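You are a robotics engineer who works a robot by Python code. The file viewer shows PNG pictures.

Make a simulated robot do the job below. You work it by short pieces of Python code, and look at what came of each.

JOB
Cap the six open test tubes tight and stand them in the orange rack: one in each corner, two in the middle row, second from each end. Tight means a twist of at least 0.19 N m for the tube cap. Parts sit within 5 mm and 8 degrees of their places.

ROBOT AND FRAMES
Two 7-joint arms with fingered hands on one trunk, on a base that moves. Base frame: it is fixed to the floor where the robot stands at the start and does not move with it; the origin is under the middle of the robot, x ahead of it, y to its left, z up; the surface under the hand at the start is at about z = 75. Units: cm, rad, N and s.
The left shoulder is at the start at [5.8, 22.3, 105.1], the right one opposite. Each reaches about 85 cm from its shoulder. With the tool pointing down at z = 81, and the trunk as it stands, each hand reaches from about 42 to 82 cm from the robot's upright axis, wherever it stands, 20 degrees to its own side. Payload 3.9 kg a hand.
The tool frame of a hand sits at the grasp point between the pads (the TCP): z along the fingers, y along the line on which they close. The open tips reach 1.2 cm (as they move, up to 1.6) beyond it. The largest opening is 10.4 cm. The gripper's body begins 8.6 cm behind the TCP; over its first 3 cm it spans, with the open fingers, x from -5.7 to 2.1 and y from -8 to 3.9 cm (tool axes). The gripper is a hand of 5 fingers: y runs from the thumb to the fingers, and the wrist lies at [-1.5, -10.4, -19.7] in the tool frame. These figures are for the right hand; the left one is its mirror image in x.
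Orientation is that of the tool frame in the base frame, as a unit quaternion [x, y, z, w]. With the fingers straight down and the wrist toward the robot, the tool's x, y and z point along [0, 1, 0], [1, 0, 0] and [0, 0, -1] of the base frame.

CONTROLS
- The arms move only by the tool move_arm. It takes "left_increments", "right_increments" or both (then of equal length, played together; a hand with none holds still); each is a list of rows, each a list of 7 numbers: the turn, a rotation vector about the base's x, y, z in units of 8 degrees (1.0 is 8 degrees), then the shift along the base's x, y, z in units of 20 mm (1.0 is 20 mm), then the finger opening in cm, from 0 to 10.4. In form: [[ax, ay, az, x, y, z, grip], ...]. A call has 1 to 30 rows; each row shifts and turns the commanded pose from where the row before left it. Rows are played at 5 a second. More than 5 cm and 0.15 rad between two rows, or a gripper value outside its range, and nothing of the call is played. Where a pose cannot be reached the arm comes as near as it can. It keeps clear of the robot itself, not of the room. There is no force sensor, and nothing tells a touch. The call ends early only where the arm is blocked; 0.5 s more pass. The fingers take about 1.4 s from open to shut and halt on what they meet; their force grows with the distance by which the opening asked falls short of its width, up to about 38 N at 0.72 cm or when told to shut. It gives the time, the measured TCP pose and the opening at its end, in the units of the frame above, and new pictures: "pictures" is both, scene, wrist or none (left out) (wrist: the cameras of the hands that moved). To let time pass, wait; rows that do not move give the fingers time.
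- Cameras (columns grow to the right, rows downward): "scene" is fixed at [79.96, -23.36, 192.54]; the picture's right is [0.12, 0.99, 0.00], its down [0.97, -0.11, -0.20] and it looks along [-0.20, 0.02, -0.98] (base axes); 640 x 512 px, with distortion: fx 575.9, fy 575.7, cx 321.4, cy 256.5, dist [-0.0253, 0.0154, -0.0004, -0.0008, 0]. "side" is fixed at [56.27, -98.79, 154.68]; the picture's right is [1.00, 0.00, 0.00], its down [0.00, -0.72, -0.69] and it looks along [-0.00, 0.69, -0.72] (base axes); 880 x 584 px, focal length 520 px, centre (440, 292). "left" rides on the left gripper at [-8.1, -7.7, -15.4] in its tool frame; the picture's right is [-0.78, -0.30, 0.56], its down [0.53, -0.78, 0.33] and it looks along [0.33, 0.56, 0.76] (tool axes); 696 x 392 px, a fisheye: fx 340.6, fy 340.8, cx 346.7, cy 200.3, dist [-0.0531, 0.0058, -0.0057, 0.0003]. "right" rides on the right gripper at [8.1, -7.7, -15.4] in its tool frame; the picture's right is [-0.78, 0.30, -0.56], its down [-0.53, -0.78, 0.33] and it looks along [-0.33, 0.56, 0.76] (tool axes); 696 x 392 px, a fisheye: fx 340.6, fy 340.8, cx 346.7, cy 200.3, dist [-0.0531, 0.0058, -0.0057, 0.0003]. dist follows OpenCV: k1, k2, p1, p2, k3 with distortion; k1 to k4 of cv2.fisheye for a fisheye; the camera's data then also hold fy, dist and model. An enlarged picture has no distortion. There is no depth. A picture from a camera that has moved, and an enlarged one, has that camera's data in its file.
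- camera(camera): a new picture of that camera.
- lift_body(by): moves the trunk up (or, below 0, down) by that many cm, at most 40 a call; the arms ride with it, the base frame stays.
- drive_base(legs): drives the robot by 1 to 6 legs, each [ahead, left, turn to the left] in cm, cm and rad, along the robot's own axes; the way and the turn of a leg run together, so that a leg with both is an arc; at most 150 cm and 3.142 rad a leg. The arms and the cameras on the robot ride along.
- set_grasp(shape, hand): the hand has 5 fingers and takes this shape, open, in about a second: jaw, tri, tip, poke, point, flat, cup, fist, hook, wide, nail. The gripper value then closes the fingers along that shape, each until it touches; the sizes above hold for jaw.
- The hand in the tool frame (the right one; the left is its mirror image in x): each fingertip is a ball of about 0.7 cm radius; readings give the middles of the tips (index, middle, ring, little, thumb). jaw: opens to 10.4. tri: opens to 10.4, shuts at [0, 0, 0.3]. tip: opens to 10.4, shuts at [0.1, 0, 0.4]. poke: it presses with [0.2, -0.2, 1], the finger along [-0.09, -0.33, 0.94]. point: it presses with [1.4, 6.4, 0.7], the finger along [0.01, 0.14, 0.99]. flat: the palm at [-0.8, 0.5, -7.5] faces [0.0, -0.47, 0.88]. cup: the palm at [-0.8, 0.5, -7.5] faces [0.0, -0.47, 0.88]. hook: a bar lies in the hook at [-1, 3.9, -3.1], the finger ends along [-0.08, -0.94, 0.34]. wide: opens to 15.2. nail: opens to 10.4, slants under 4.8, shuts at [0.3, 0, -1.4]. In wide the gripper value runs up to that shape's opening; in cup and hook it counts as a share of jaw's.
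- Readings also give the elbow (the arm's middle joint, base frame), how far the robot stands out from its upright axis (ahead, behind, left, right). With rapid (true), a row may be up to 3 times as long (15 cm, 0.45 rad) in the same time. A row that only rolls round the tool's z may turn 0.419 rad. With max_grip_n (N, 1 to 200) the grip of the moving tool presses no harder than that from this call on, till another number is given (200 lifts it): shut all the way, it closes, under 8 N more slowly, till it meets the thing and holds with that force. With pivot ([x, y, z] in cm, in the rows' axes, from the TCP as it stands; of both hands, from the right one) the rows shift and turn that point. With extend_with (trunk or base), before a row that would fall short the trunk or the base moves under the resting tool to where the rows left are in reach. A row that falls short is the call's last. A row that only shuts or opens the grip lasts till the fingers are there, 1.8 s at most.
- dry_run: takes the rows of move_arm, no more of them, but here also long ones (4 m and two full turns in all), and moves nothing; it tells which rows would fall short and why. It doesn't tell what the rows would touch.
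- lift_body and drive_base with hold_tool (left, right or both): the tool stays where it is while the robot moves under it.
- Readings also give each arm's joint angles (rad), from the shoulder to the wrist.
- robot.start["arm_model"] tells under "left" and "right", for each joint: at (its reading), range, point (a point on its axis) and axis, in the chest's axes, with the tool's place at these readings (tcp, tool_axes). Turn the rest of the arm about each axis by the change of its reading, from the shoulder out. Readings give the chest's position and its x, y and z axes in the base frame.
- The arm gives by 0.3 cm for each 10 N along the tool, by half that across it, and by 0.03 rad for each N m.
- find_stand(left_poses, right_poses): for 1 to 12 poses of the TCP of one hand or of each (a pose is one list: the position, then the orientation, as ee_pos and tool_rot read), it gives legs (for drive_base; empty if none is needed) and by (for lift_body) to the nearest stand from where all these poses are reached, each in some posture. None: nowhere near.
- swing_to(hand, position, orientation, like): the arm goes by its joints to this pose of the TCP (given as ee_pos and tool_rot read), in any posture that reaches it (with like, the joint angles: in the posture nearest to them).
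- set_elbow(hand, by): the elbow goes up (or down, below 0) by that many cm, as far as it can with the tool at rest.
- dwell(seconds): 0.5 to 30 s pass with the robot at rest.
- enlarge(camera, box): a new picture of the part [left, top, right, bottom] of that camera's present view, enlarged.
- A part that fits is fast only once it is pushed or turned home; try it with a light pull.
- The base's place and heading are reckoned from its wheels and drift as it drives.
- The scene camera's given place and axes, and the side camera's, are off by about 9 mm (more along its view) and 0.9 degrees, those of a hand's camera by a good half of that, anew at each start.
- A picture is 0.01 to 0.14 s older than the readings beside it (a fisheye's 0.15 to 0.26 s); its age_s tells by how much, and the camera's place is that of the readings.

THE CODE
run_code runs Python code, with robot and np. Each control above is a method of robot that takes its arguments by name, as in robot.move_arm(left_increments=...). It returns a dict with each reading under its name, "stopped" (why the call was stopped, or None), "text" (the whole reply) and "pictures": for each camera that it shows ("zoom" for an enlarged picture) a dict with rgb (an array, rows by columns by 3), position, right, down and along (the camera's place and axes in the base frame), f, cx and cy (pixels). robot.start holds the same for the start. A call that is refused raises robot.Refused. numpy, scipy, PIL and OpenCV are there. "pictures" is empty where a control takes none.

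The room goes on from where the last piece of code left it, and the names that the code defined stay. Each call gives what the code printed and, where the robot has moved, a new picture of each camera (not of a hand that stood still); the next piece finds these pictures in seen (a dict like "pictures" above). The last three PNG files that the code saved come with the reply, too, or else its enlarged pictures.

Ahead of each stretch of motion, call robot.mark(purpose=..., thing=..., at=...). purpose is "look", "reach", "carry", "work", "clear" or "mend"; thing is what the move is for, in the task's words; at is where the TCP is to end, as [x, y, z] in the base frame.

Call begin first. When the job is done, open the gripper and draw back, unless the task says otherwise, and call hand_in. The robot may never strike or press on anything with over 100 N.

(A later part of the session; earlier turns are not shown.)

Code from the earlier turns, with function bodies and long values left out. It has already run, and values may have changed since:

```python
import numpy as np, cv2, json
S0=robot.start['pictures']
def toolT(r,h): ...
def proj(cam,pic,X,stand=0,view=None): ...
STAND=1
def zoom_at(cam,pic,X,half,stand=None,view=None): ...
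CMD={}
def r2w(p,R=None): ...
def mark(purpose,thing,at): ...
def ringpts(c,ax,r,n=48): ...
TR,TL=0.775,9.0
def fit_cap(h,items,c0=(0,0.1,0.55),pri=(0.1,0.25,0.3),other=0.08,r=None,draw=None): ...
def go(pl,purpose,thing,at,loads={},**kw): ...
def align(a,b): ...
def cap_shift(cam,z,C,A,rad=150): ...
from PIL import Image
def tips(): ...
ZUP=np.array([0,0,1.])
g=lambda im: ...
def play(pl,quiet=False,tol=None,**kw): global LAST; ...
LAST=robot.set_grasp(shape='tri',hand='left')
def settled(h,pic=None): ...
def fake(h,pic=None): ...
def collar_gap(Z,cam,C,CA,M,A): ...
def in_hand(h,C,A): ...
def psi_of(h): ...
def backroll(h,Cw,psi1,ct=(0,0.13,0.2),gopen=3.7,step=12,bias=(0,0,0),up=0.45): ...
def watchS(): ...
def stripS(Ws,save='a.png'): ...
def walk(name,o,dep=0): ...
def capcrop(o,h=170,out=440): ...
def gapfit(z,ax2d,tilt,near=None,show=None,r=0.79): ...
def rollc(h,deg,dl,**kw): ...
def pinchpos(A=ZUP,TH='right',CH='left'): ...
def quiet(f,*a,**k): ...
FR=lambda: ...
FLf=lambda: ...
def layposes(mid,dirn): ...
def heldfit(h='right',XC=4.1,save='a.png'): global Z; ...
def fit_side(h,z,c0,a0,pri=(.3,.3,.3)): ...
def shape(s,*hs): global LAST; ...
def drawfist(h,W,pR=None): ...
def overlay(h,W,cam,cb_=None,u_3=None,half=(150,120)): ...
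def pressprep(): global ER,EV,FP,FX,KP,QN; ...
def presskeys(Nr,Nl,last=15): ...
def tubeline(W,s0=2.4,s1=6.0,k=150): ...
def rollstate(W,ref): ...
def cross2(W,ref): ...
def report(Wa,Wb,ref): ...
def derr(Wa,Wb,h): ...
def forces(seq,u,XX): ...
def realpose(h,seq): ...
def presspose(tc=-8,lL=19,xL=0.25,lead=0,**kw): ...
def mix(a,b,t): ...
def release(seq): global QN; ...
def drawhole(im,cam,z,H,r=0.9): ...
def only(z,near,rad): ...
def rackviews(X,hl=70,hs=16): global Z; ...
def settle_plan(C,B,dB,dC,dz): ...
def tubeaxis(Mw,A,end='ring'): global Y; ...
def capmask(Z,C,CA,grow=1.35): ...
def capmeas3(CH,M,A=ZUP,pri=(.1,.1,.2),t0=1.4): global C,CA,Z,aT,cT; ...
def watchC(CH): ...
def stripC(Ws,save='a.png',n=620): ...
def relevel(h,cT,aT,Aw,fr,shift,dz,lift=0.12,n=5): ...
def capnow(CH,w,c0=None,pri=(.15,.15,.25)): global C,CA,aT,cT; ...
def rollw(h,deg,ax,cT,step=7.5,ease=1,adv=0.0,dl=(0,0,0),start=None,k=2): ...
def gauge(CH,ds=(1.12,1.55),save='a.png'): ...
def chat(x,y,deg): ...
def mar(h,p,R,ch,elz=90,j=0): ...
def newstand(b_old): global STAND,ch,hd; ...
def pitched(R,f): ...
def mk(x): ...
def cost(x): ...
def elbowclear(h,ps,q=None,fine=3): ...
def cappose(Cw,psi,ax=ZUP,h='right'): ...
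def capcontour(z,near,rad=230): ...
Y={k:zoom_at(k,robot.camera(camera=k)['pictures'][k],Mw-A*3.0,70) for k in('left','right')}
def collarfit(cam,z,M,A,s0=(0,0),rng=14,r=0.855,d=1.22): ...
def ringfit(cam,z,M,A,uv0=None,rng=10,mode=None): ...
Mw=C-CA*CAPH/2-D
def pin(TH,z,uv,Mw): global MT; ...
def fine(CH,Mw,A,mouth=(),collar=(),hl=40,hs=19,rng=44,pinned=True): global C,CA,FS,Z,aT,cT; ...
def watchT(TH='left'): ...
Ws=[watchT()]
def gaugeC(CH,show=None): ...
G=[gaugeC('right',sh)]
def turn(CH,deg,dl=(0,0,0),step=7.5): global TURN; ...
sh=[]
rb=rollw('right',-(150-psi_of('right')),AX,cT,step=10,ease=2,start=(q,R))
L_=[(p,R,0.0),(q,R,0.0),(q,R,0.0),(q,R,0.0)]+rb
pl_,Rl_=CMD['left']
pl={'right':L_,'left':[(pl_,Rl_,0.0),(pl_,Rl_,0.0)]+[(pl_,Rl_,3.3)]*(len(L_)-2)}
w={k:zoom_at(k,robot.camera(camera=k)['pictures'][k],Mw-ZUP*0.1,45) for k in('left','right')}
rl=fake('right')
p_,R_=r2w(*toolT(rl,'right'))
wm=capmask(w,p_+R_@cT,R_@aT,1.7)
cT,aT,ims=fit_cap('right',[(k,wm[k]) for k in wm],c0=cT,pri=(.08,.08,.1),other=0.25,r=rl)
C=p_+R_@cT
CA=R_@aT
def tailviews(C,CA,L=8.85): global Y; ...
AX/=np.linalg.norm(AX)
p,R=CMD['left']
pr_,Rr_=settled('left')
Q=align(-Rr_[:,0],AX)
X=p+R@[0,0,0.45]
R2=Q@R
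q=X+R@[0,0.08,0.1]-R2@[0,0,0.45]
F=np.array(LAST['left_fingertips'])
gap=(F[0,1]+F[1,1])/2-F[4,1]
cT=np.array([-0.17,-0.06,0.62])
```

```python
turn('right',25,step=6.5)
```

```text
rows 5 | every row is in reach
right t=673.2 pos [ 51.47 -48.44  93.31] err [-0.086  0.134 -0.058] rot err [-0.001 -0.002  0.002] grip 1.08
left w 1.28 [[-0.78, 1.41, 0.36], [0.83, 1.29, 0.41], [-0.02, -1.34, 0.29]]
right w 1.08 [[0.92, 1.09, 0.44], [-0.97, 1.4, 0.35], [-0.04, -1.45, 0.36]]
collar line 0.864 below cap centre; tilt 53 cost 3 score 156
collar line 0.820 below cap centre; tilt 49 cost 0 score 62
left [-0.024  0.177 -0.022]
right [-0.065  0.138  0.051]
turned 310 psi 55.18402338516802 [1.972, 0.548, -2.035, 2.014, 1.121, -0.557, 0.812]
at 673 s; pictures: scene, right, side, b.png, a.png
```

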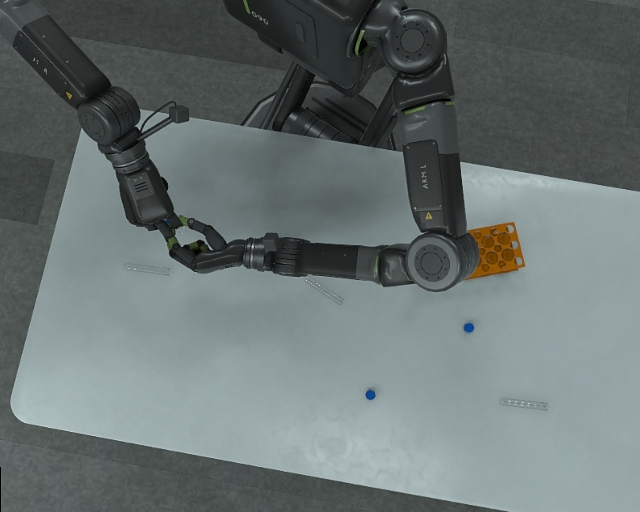

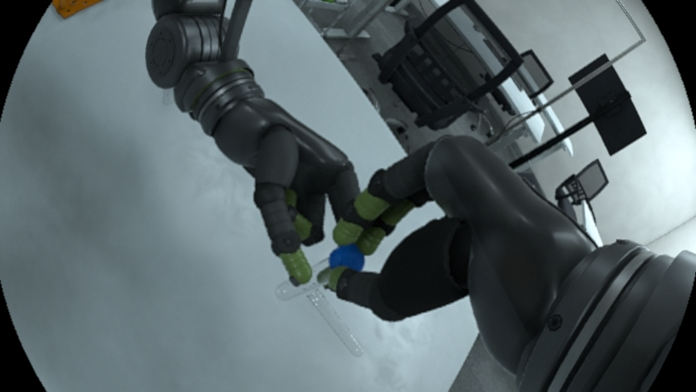

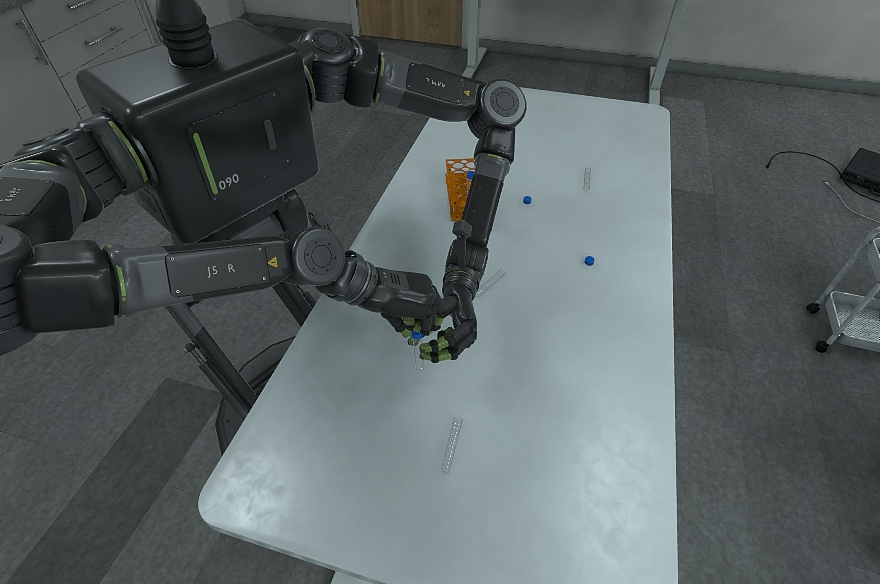

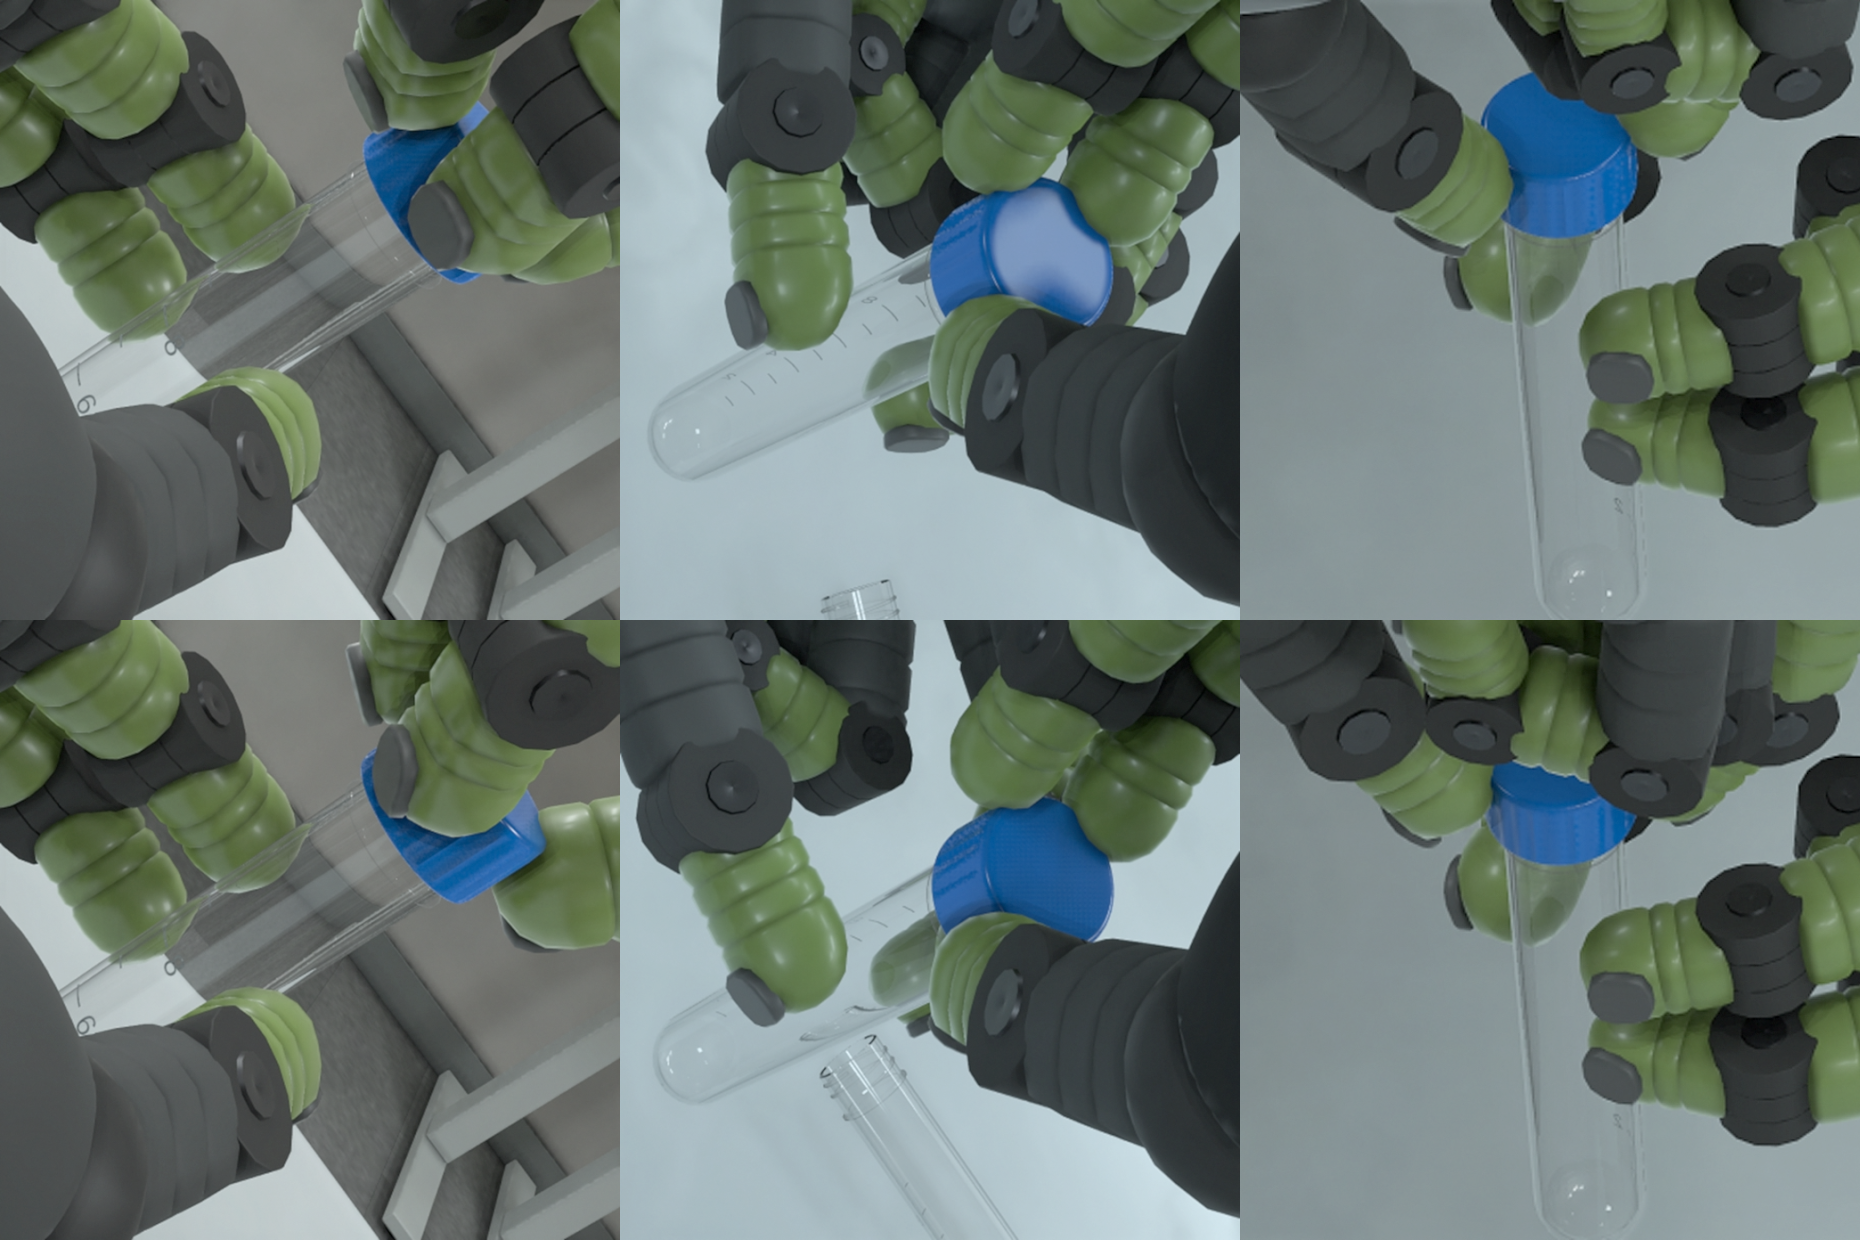

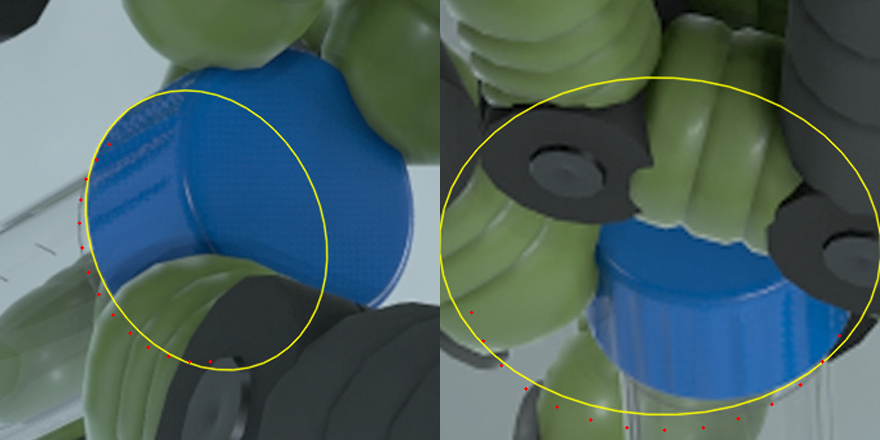

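```python
turn('right',25,step=6.5)
```

```text
rows 5 | every row is in reach
right t=674.7 pos [ 51.5  -48.44  93.51] err [-0.126  0.137  0.157] rot err [ 0.    -0.006  0.003] grip 1.11
left w 1.33 [[-0.74, 1.35, 0.34], [0.83, 1.29, 0.41], [-0.02, -1.34, 0.29]]
right w 1.11 [[0.92, 1.09, 0.44], [-0.85, 1.37, 0.4], [-0.04, -1.45, 0.36]]
collar line 0.816 below cap centre; tilt 53 cost 2 score 35
collar line 0.744 below cap centre; tilt 30 cost 1 score 165
left [-0.031  0.177 -0.016]
right [ 0.035  0.249 -0.036]
turned 335 psi 30.065191823120472 [1.873, 0.489, -1.918, 2.108, 0.808, -0.993, 1.426]
at 675 s; pictures: scene, right, side, b.png, a.png
```

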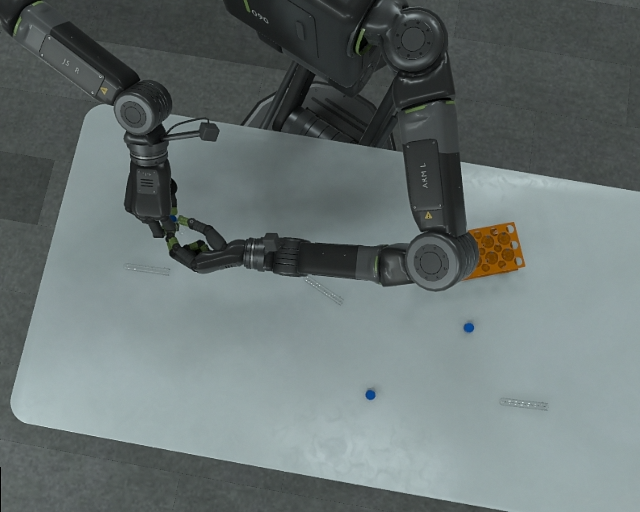

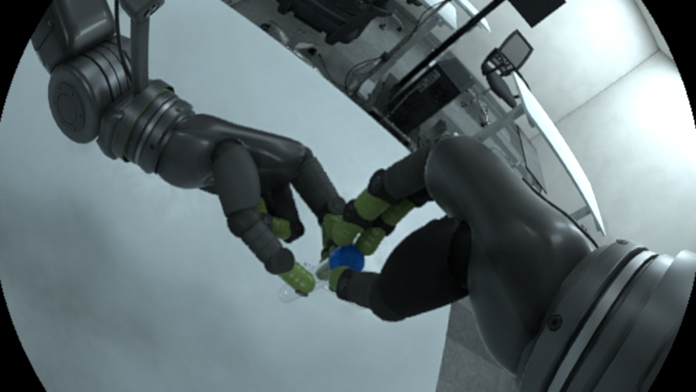

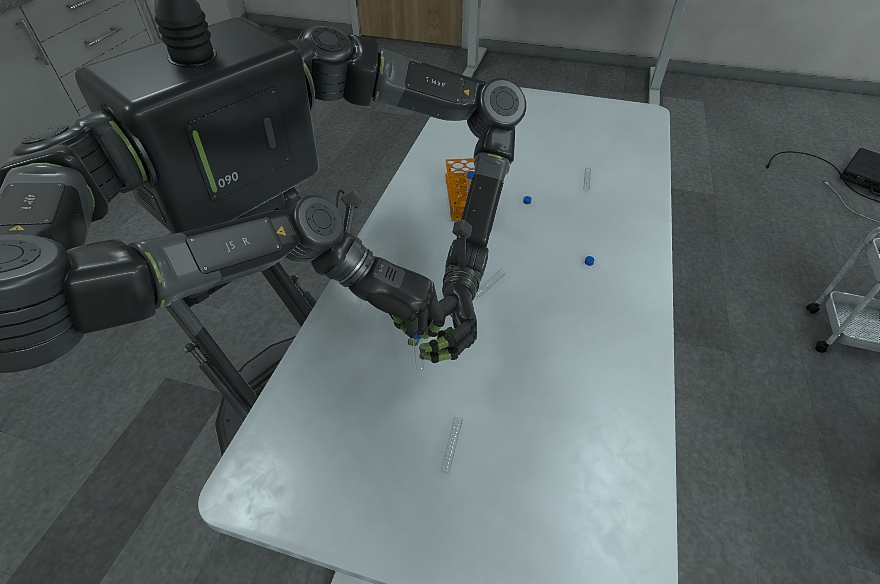

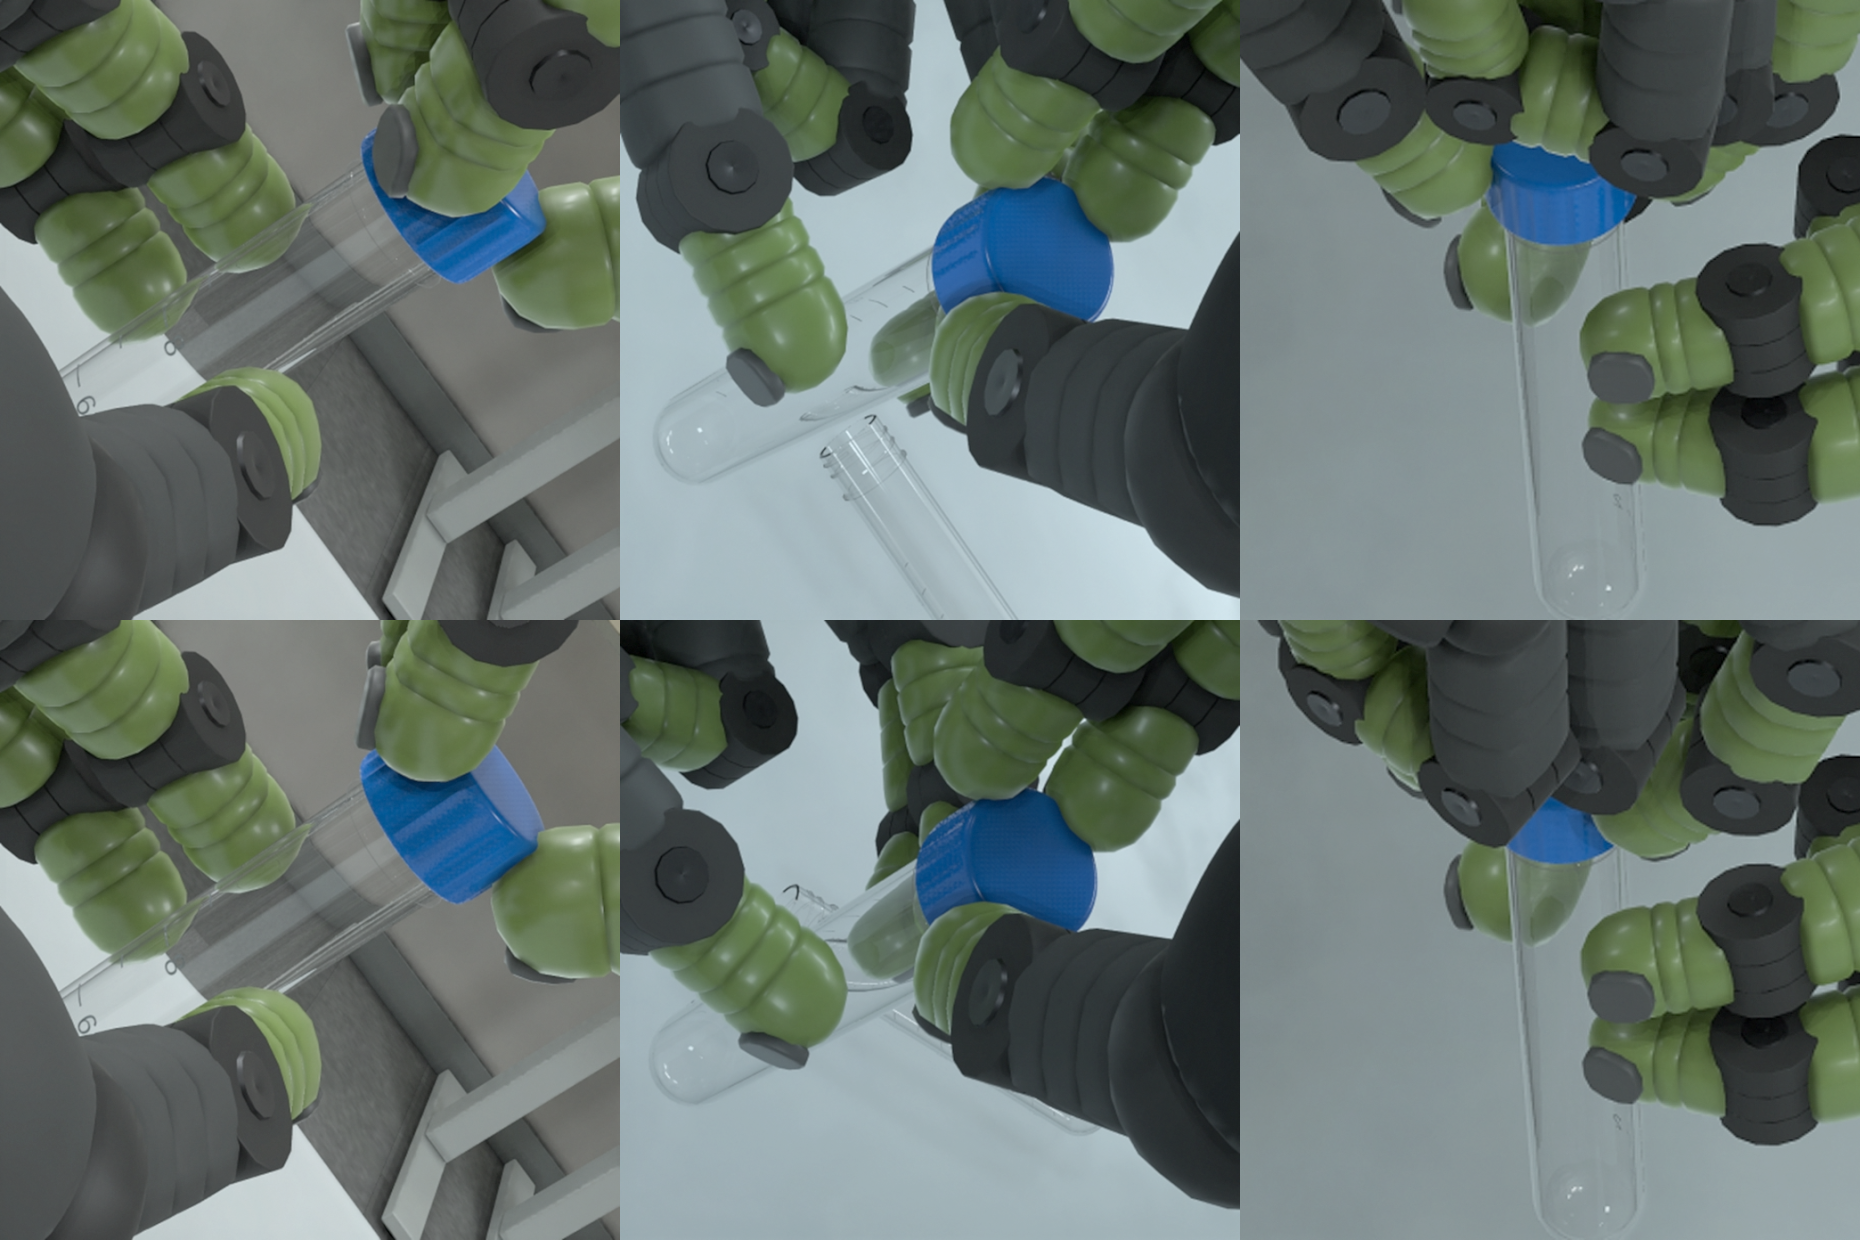

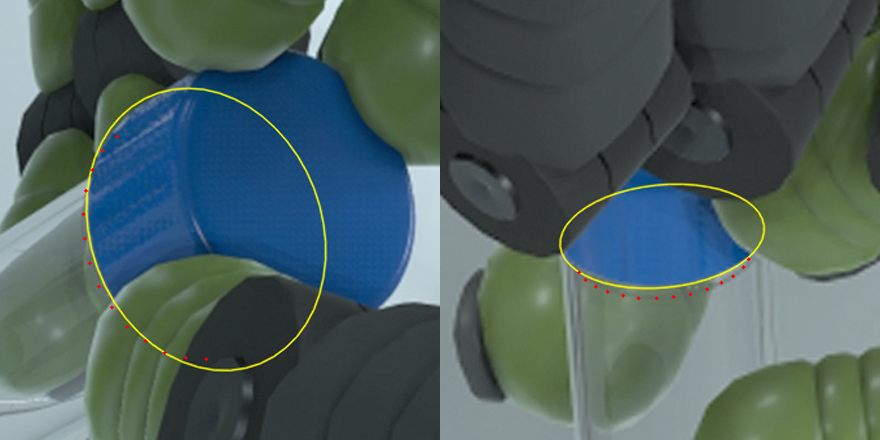

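```python
def gaugeT(TH,CH,show=None):
    p,R=settled(CH); X=p+R@cT; z=zoom_at(TH,robot.camera(camera=TH)['pictures'][TH],X-ZUP*0.5,48); u=proj(TH,z,np.array([X,X-AX]),STAND); ax=u[1]-u[0]; ax/=np.linalg.norm(ax)
    return gapfit(z,ax,14,near=u[0],show=show,r=0.855)
sh=[]; gaugeT('left','right',sh); turn('right',20,step=6.5); gaugeT('left','right',sh); Image.fromarray(np.hstack(sh)).save('a.png')
```

```text
collar line 0.864 below cap centre; tilt 15 cost 11 score 133
rows 5 | every row is in reach
right t=676.3 pos [ 51.63 -48.22  93.23] err [-0.047  0.38  -0.111] rot err [0.002 0.003 0.001] grip 1.11
left w 1.33 [[-0.74, 1.35, 0.34], [0.83, 1.29, 0.41], [0.17, -1.3, 0.28]]
right w 1.11 [[0.92, 1.09, 0.44], [-0.9, 1.33, 0.4], [-0.04, -1.45, 0.36]]
collar line 0.808 below cap centre; tilt 53 cost 3 score 23
collar line 0.980 below cap centre; tilt 53 cost 0 score 66
left [0.002 0.202 0.004]
right [-0.07   0.264 -0.083]
turned 355 psi 9.94005309274064 [1.862, 0.367, -1.88, 2.101, 0.822, -1.312, 1.763]
collar line 0.844 below cap centre; tilt 15 cost 12 score 108
at 676 s; pictures: scene, right, side, b.png, a.png
```

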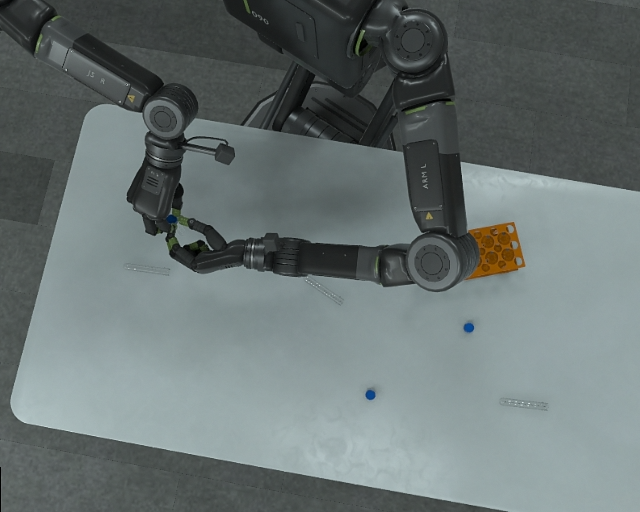

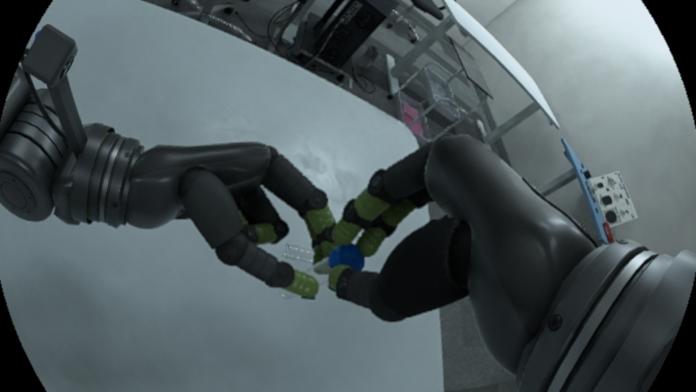

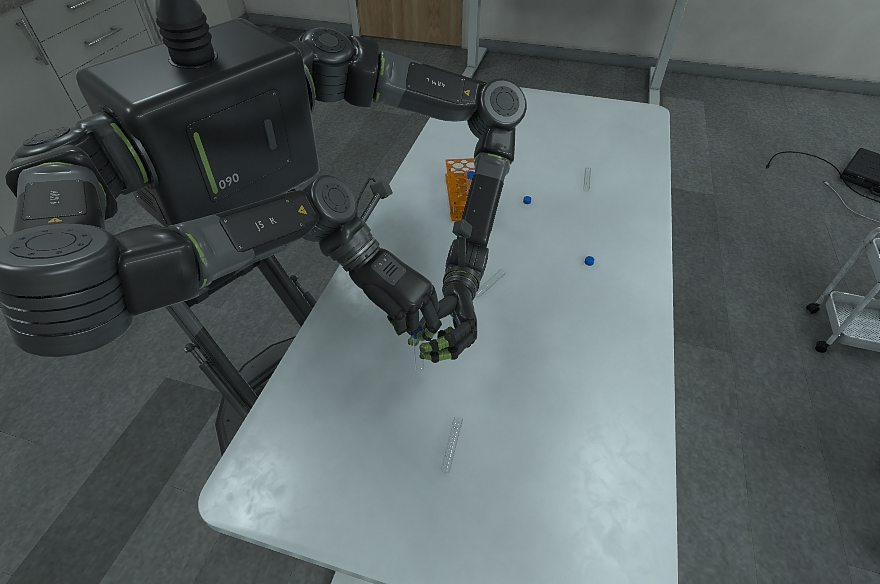

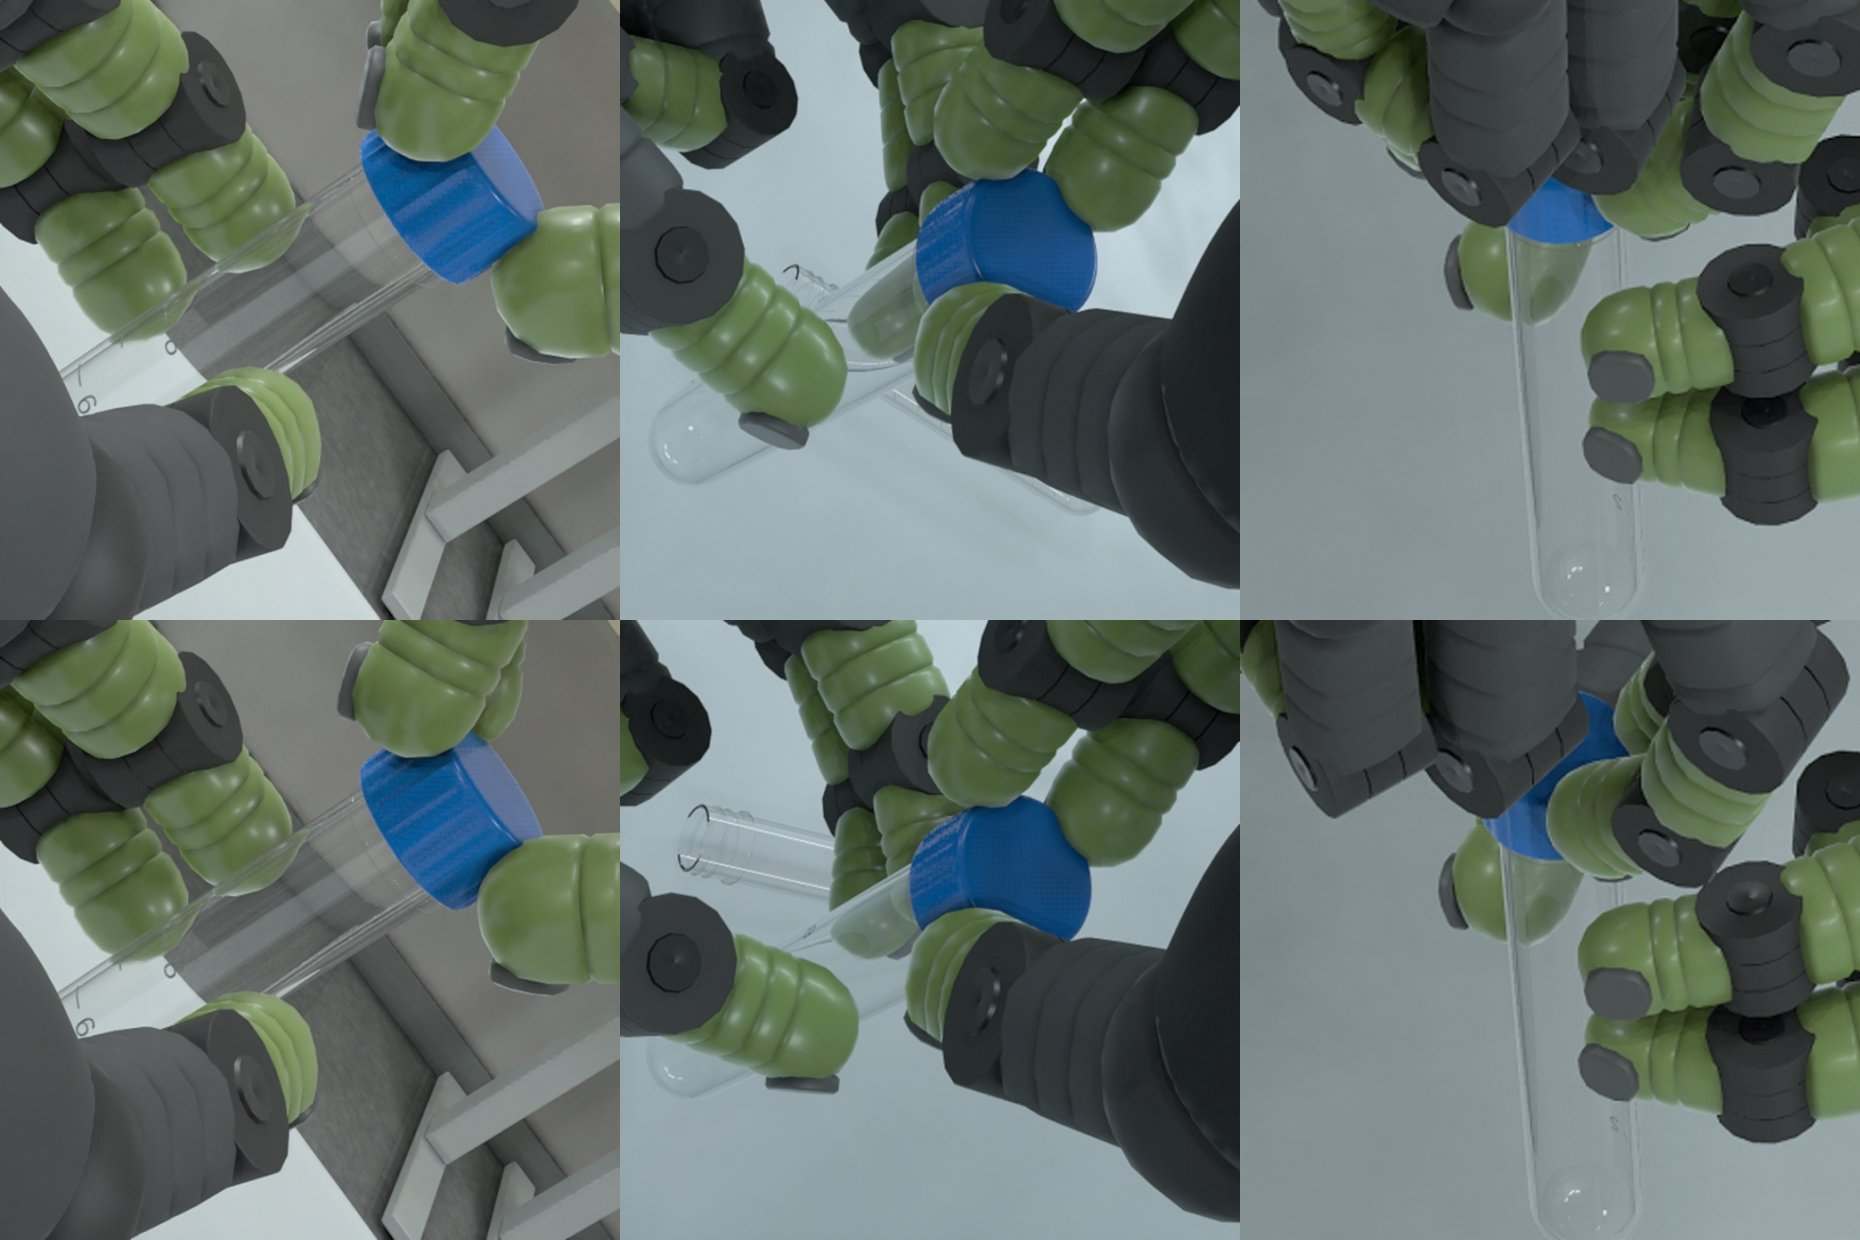

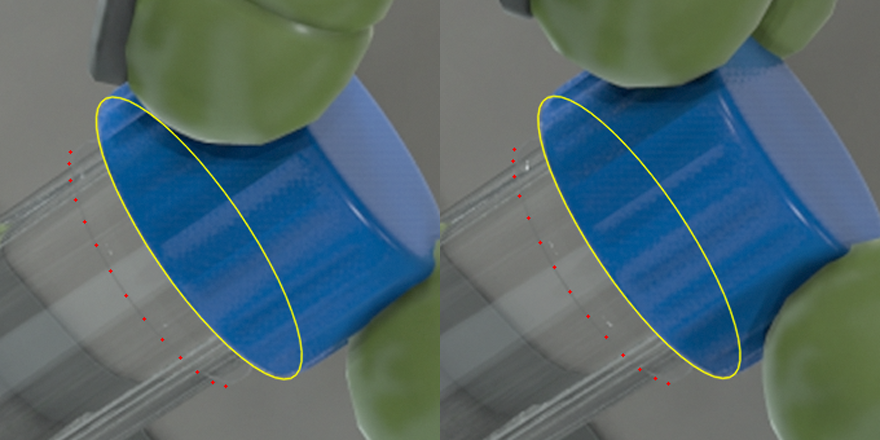

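```python
turn('right',18,step=6); sh=[]; gaugeT('left','right',sh); Image.fromarray(np.hstack(sh)).save('a.png')
```

```text
rows 4 | every row is in reach
right t=677.5 pos [ 51.59 -48.26  93.21] err [-0.124  0.375 -0.121] rot err [-0.001  0.001 -0.002] grip 1.10
left w 1.25 [[-0.88, 1.25, 0.34], [0.83, 1.29, 0.41], [-0.05, -1.25, 0.31]]
right w 1.10 [[0.92, 1.09, 0.44], [-0.9, 1.33, 0.4], [-0.04, -1.45, 0.36]]
collar line 0.824 below cap centre; tilt 54 cost 5 score 116
collar line 1.016 below cap centre; tilt 58 cost 325 score 21
left [-0.025  0.202 -0.044]
right [-0.13   0.364  0.017]
turned 373 psi -8.172557854144458 [1.827, 0.251, -1.833, 2.037, 0.899, -1.578, 2.016]
collar line 0.848 below cap centre; tilt 15 cost 7 score 130
at 678 s; pictures: scene, right, side, b.png, a.png
```

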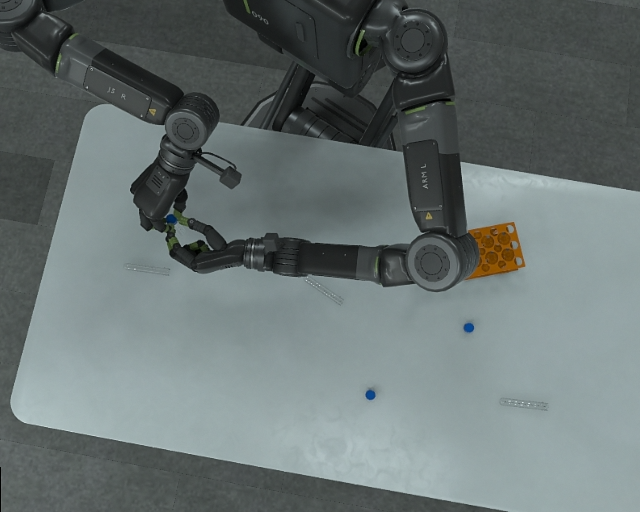

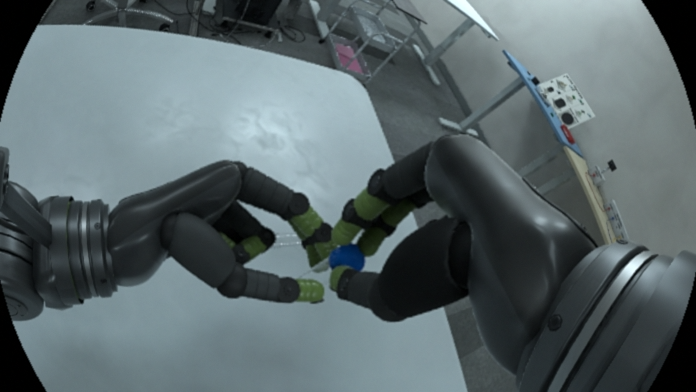

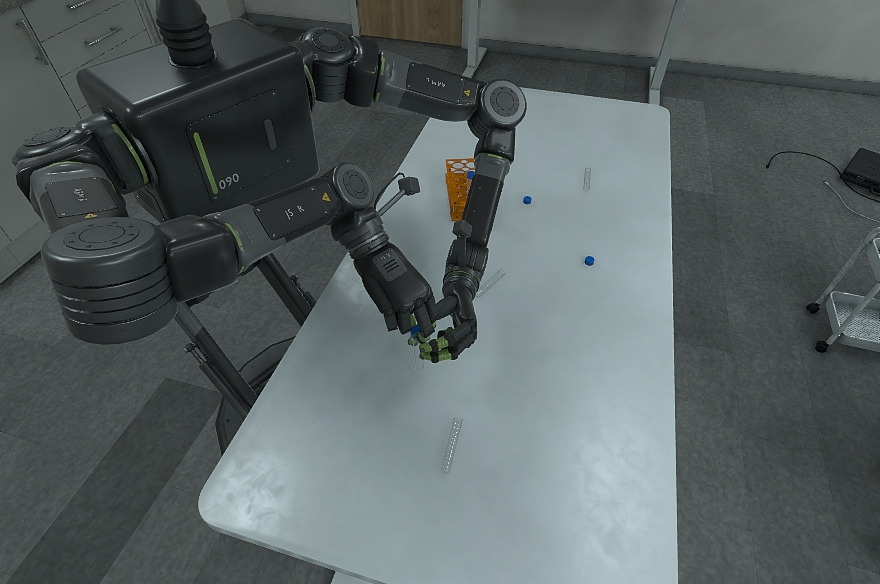

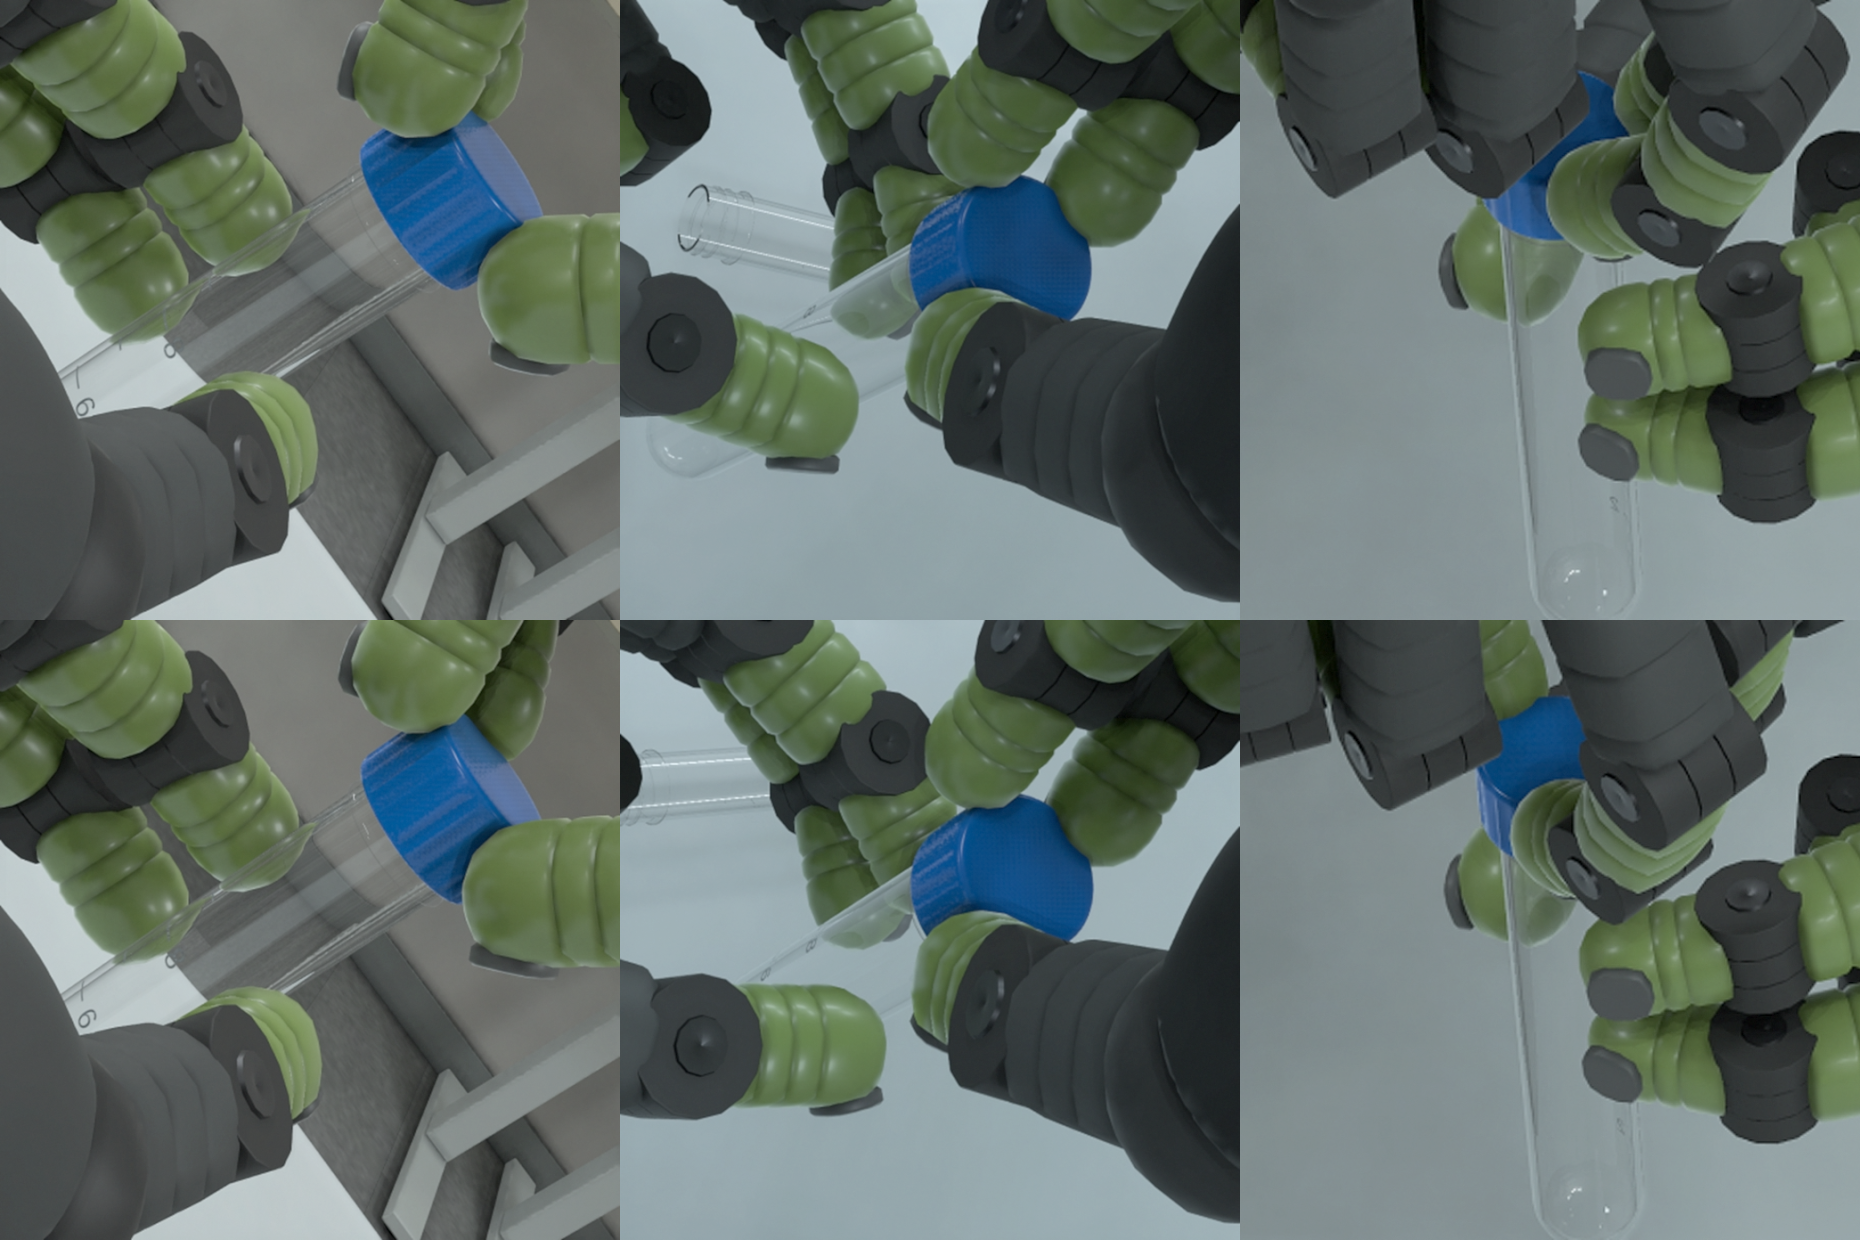

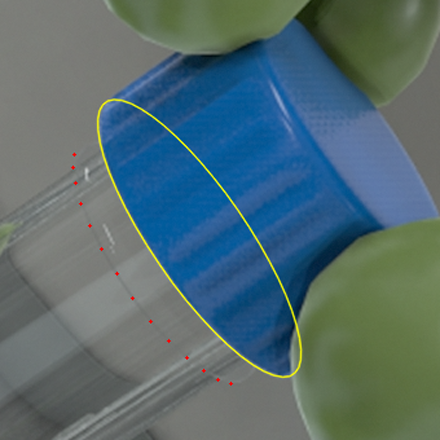

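```python
turn('right',14,step=5); sh=[]; gaugeT('left','right',sh); Image.fromarray(np.hstack(sh)).save('a.png')
```

```text
rows 4 | every row is in reach
right t=678.6 pos [ 51.7  -48.34  93.25] err [-0.034  0.329 -0.072] rot err [0.003 0.005 0.002] grip 1.12
left w 1.13 [[-0.94, 1.16, 0.46], [0.96, 1.17, 0.24], [-0.01, -1.21, 0.24]]
right w 1.12 [[0.92, 1.09, 0.44], [-0.9, 1.23, 0.29], [0.07, -1.54, 0.39]]
collar line 1.224 below cap centre; tilt 63 cost 6 score 14
collar line 0.620 below cap centre; tilt 59 cost 1120 score 0
left [ 0.031  0.226 -0.065]
right [-0.105  0.235 -0.092]
turned 387 psi -22.247293393541838 [1.808, 0.166, -1.81, 1.95, 0.99, -1.726, 2.19]
collar line 0.844 below cap centre; tilt 22 cost 4 score 70
at 679 s; pictures: scene, right, side, b.png, a.png
```

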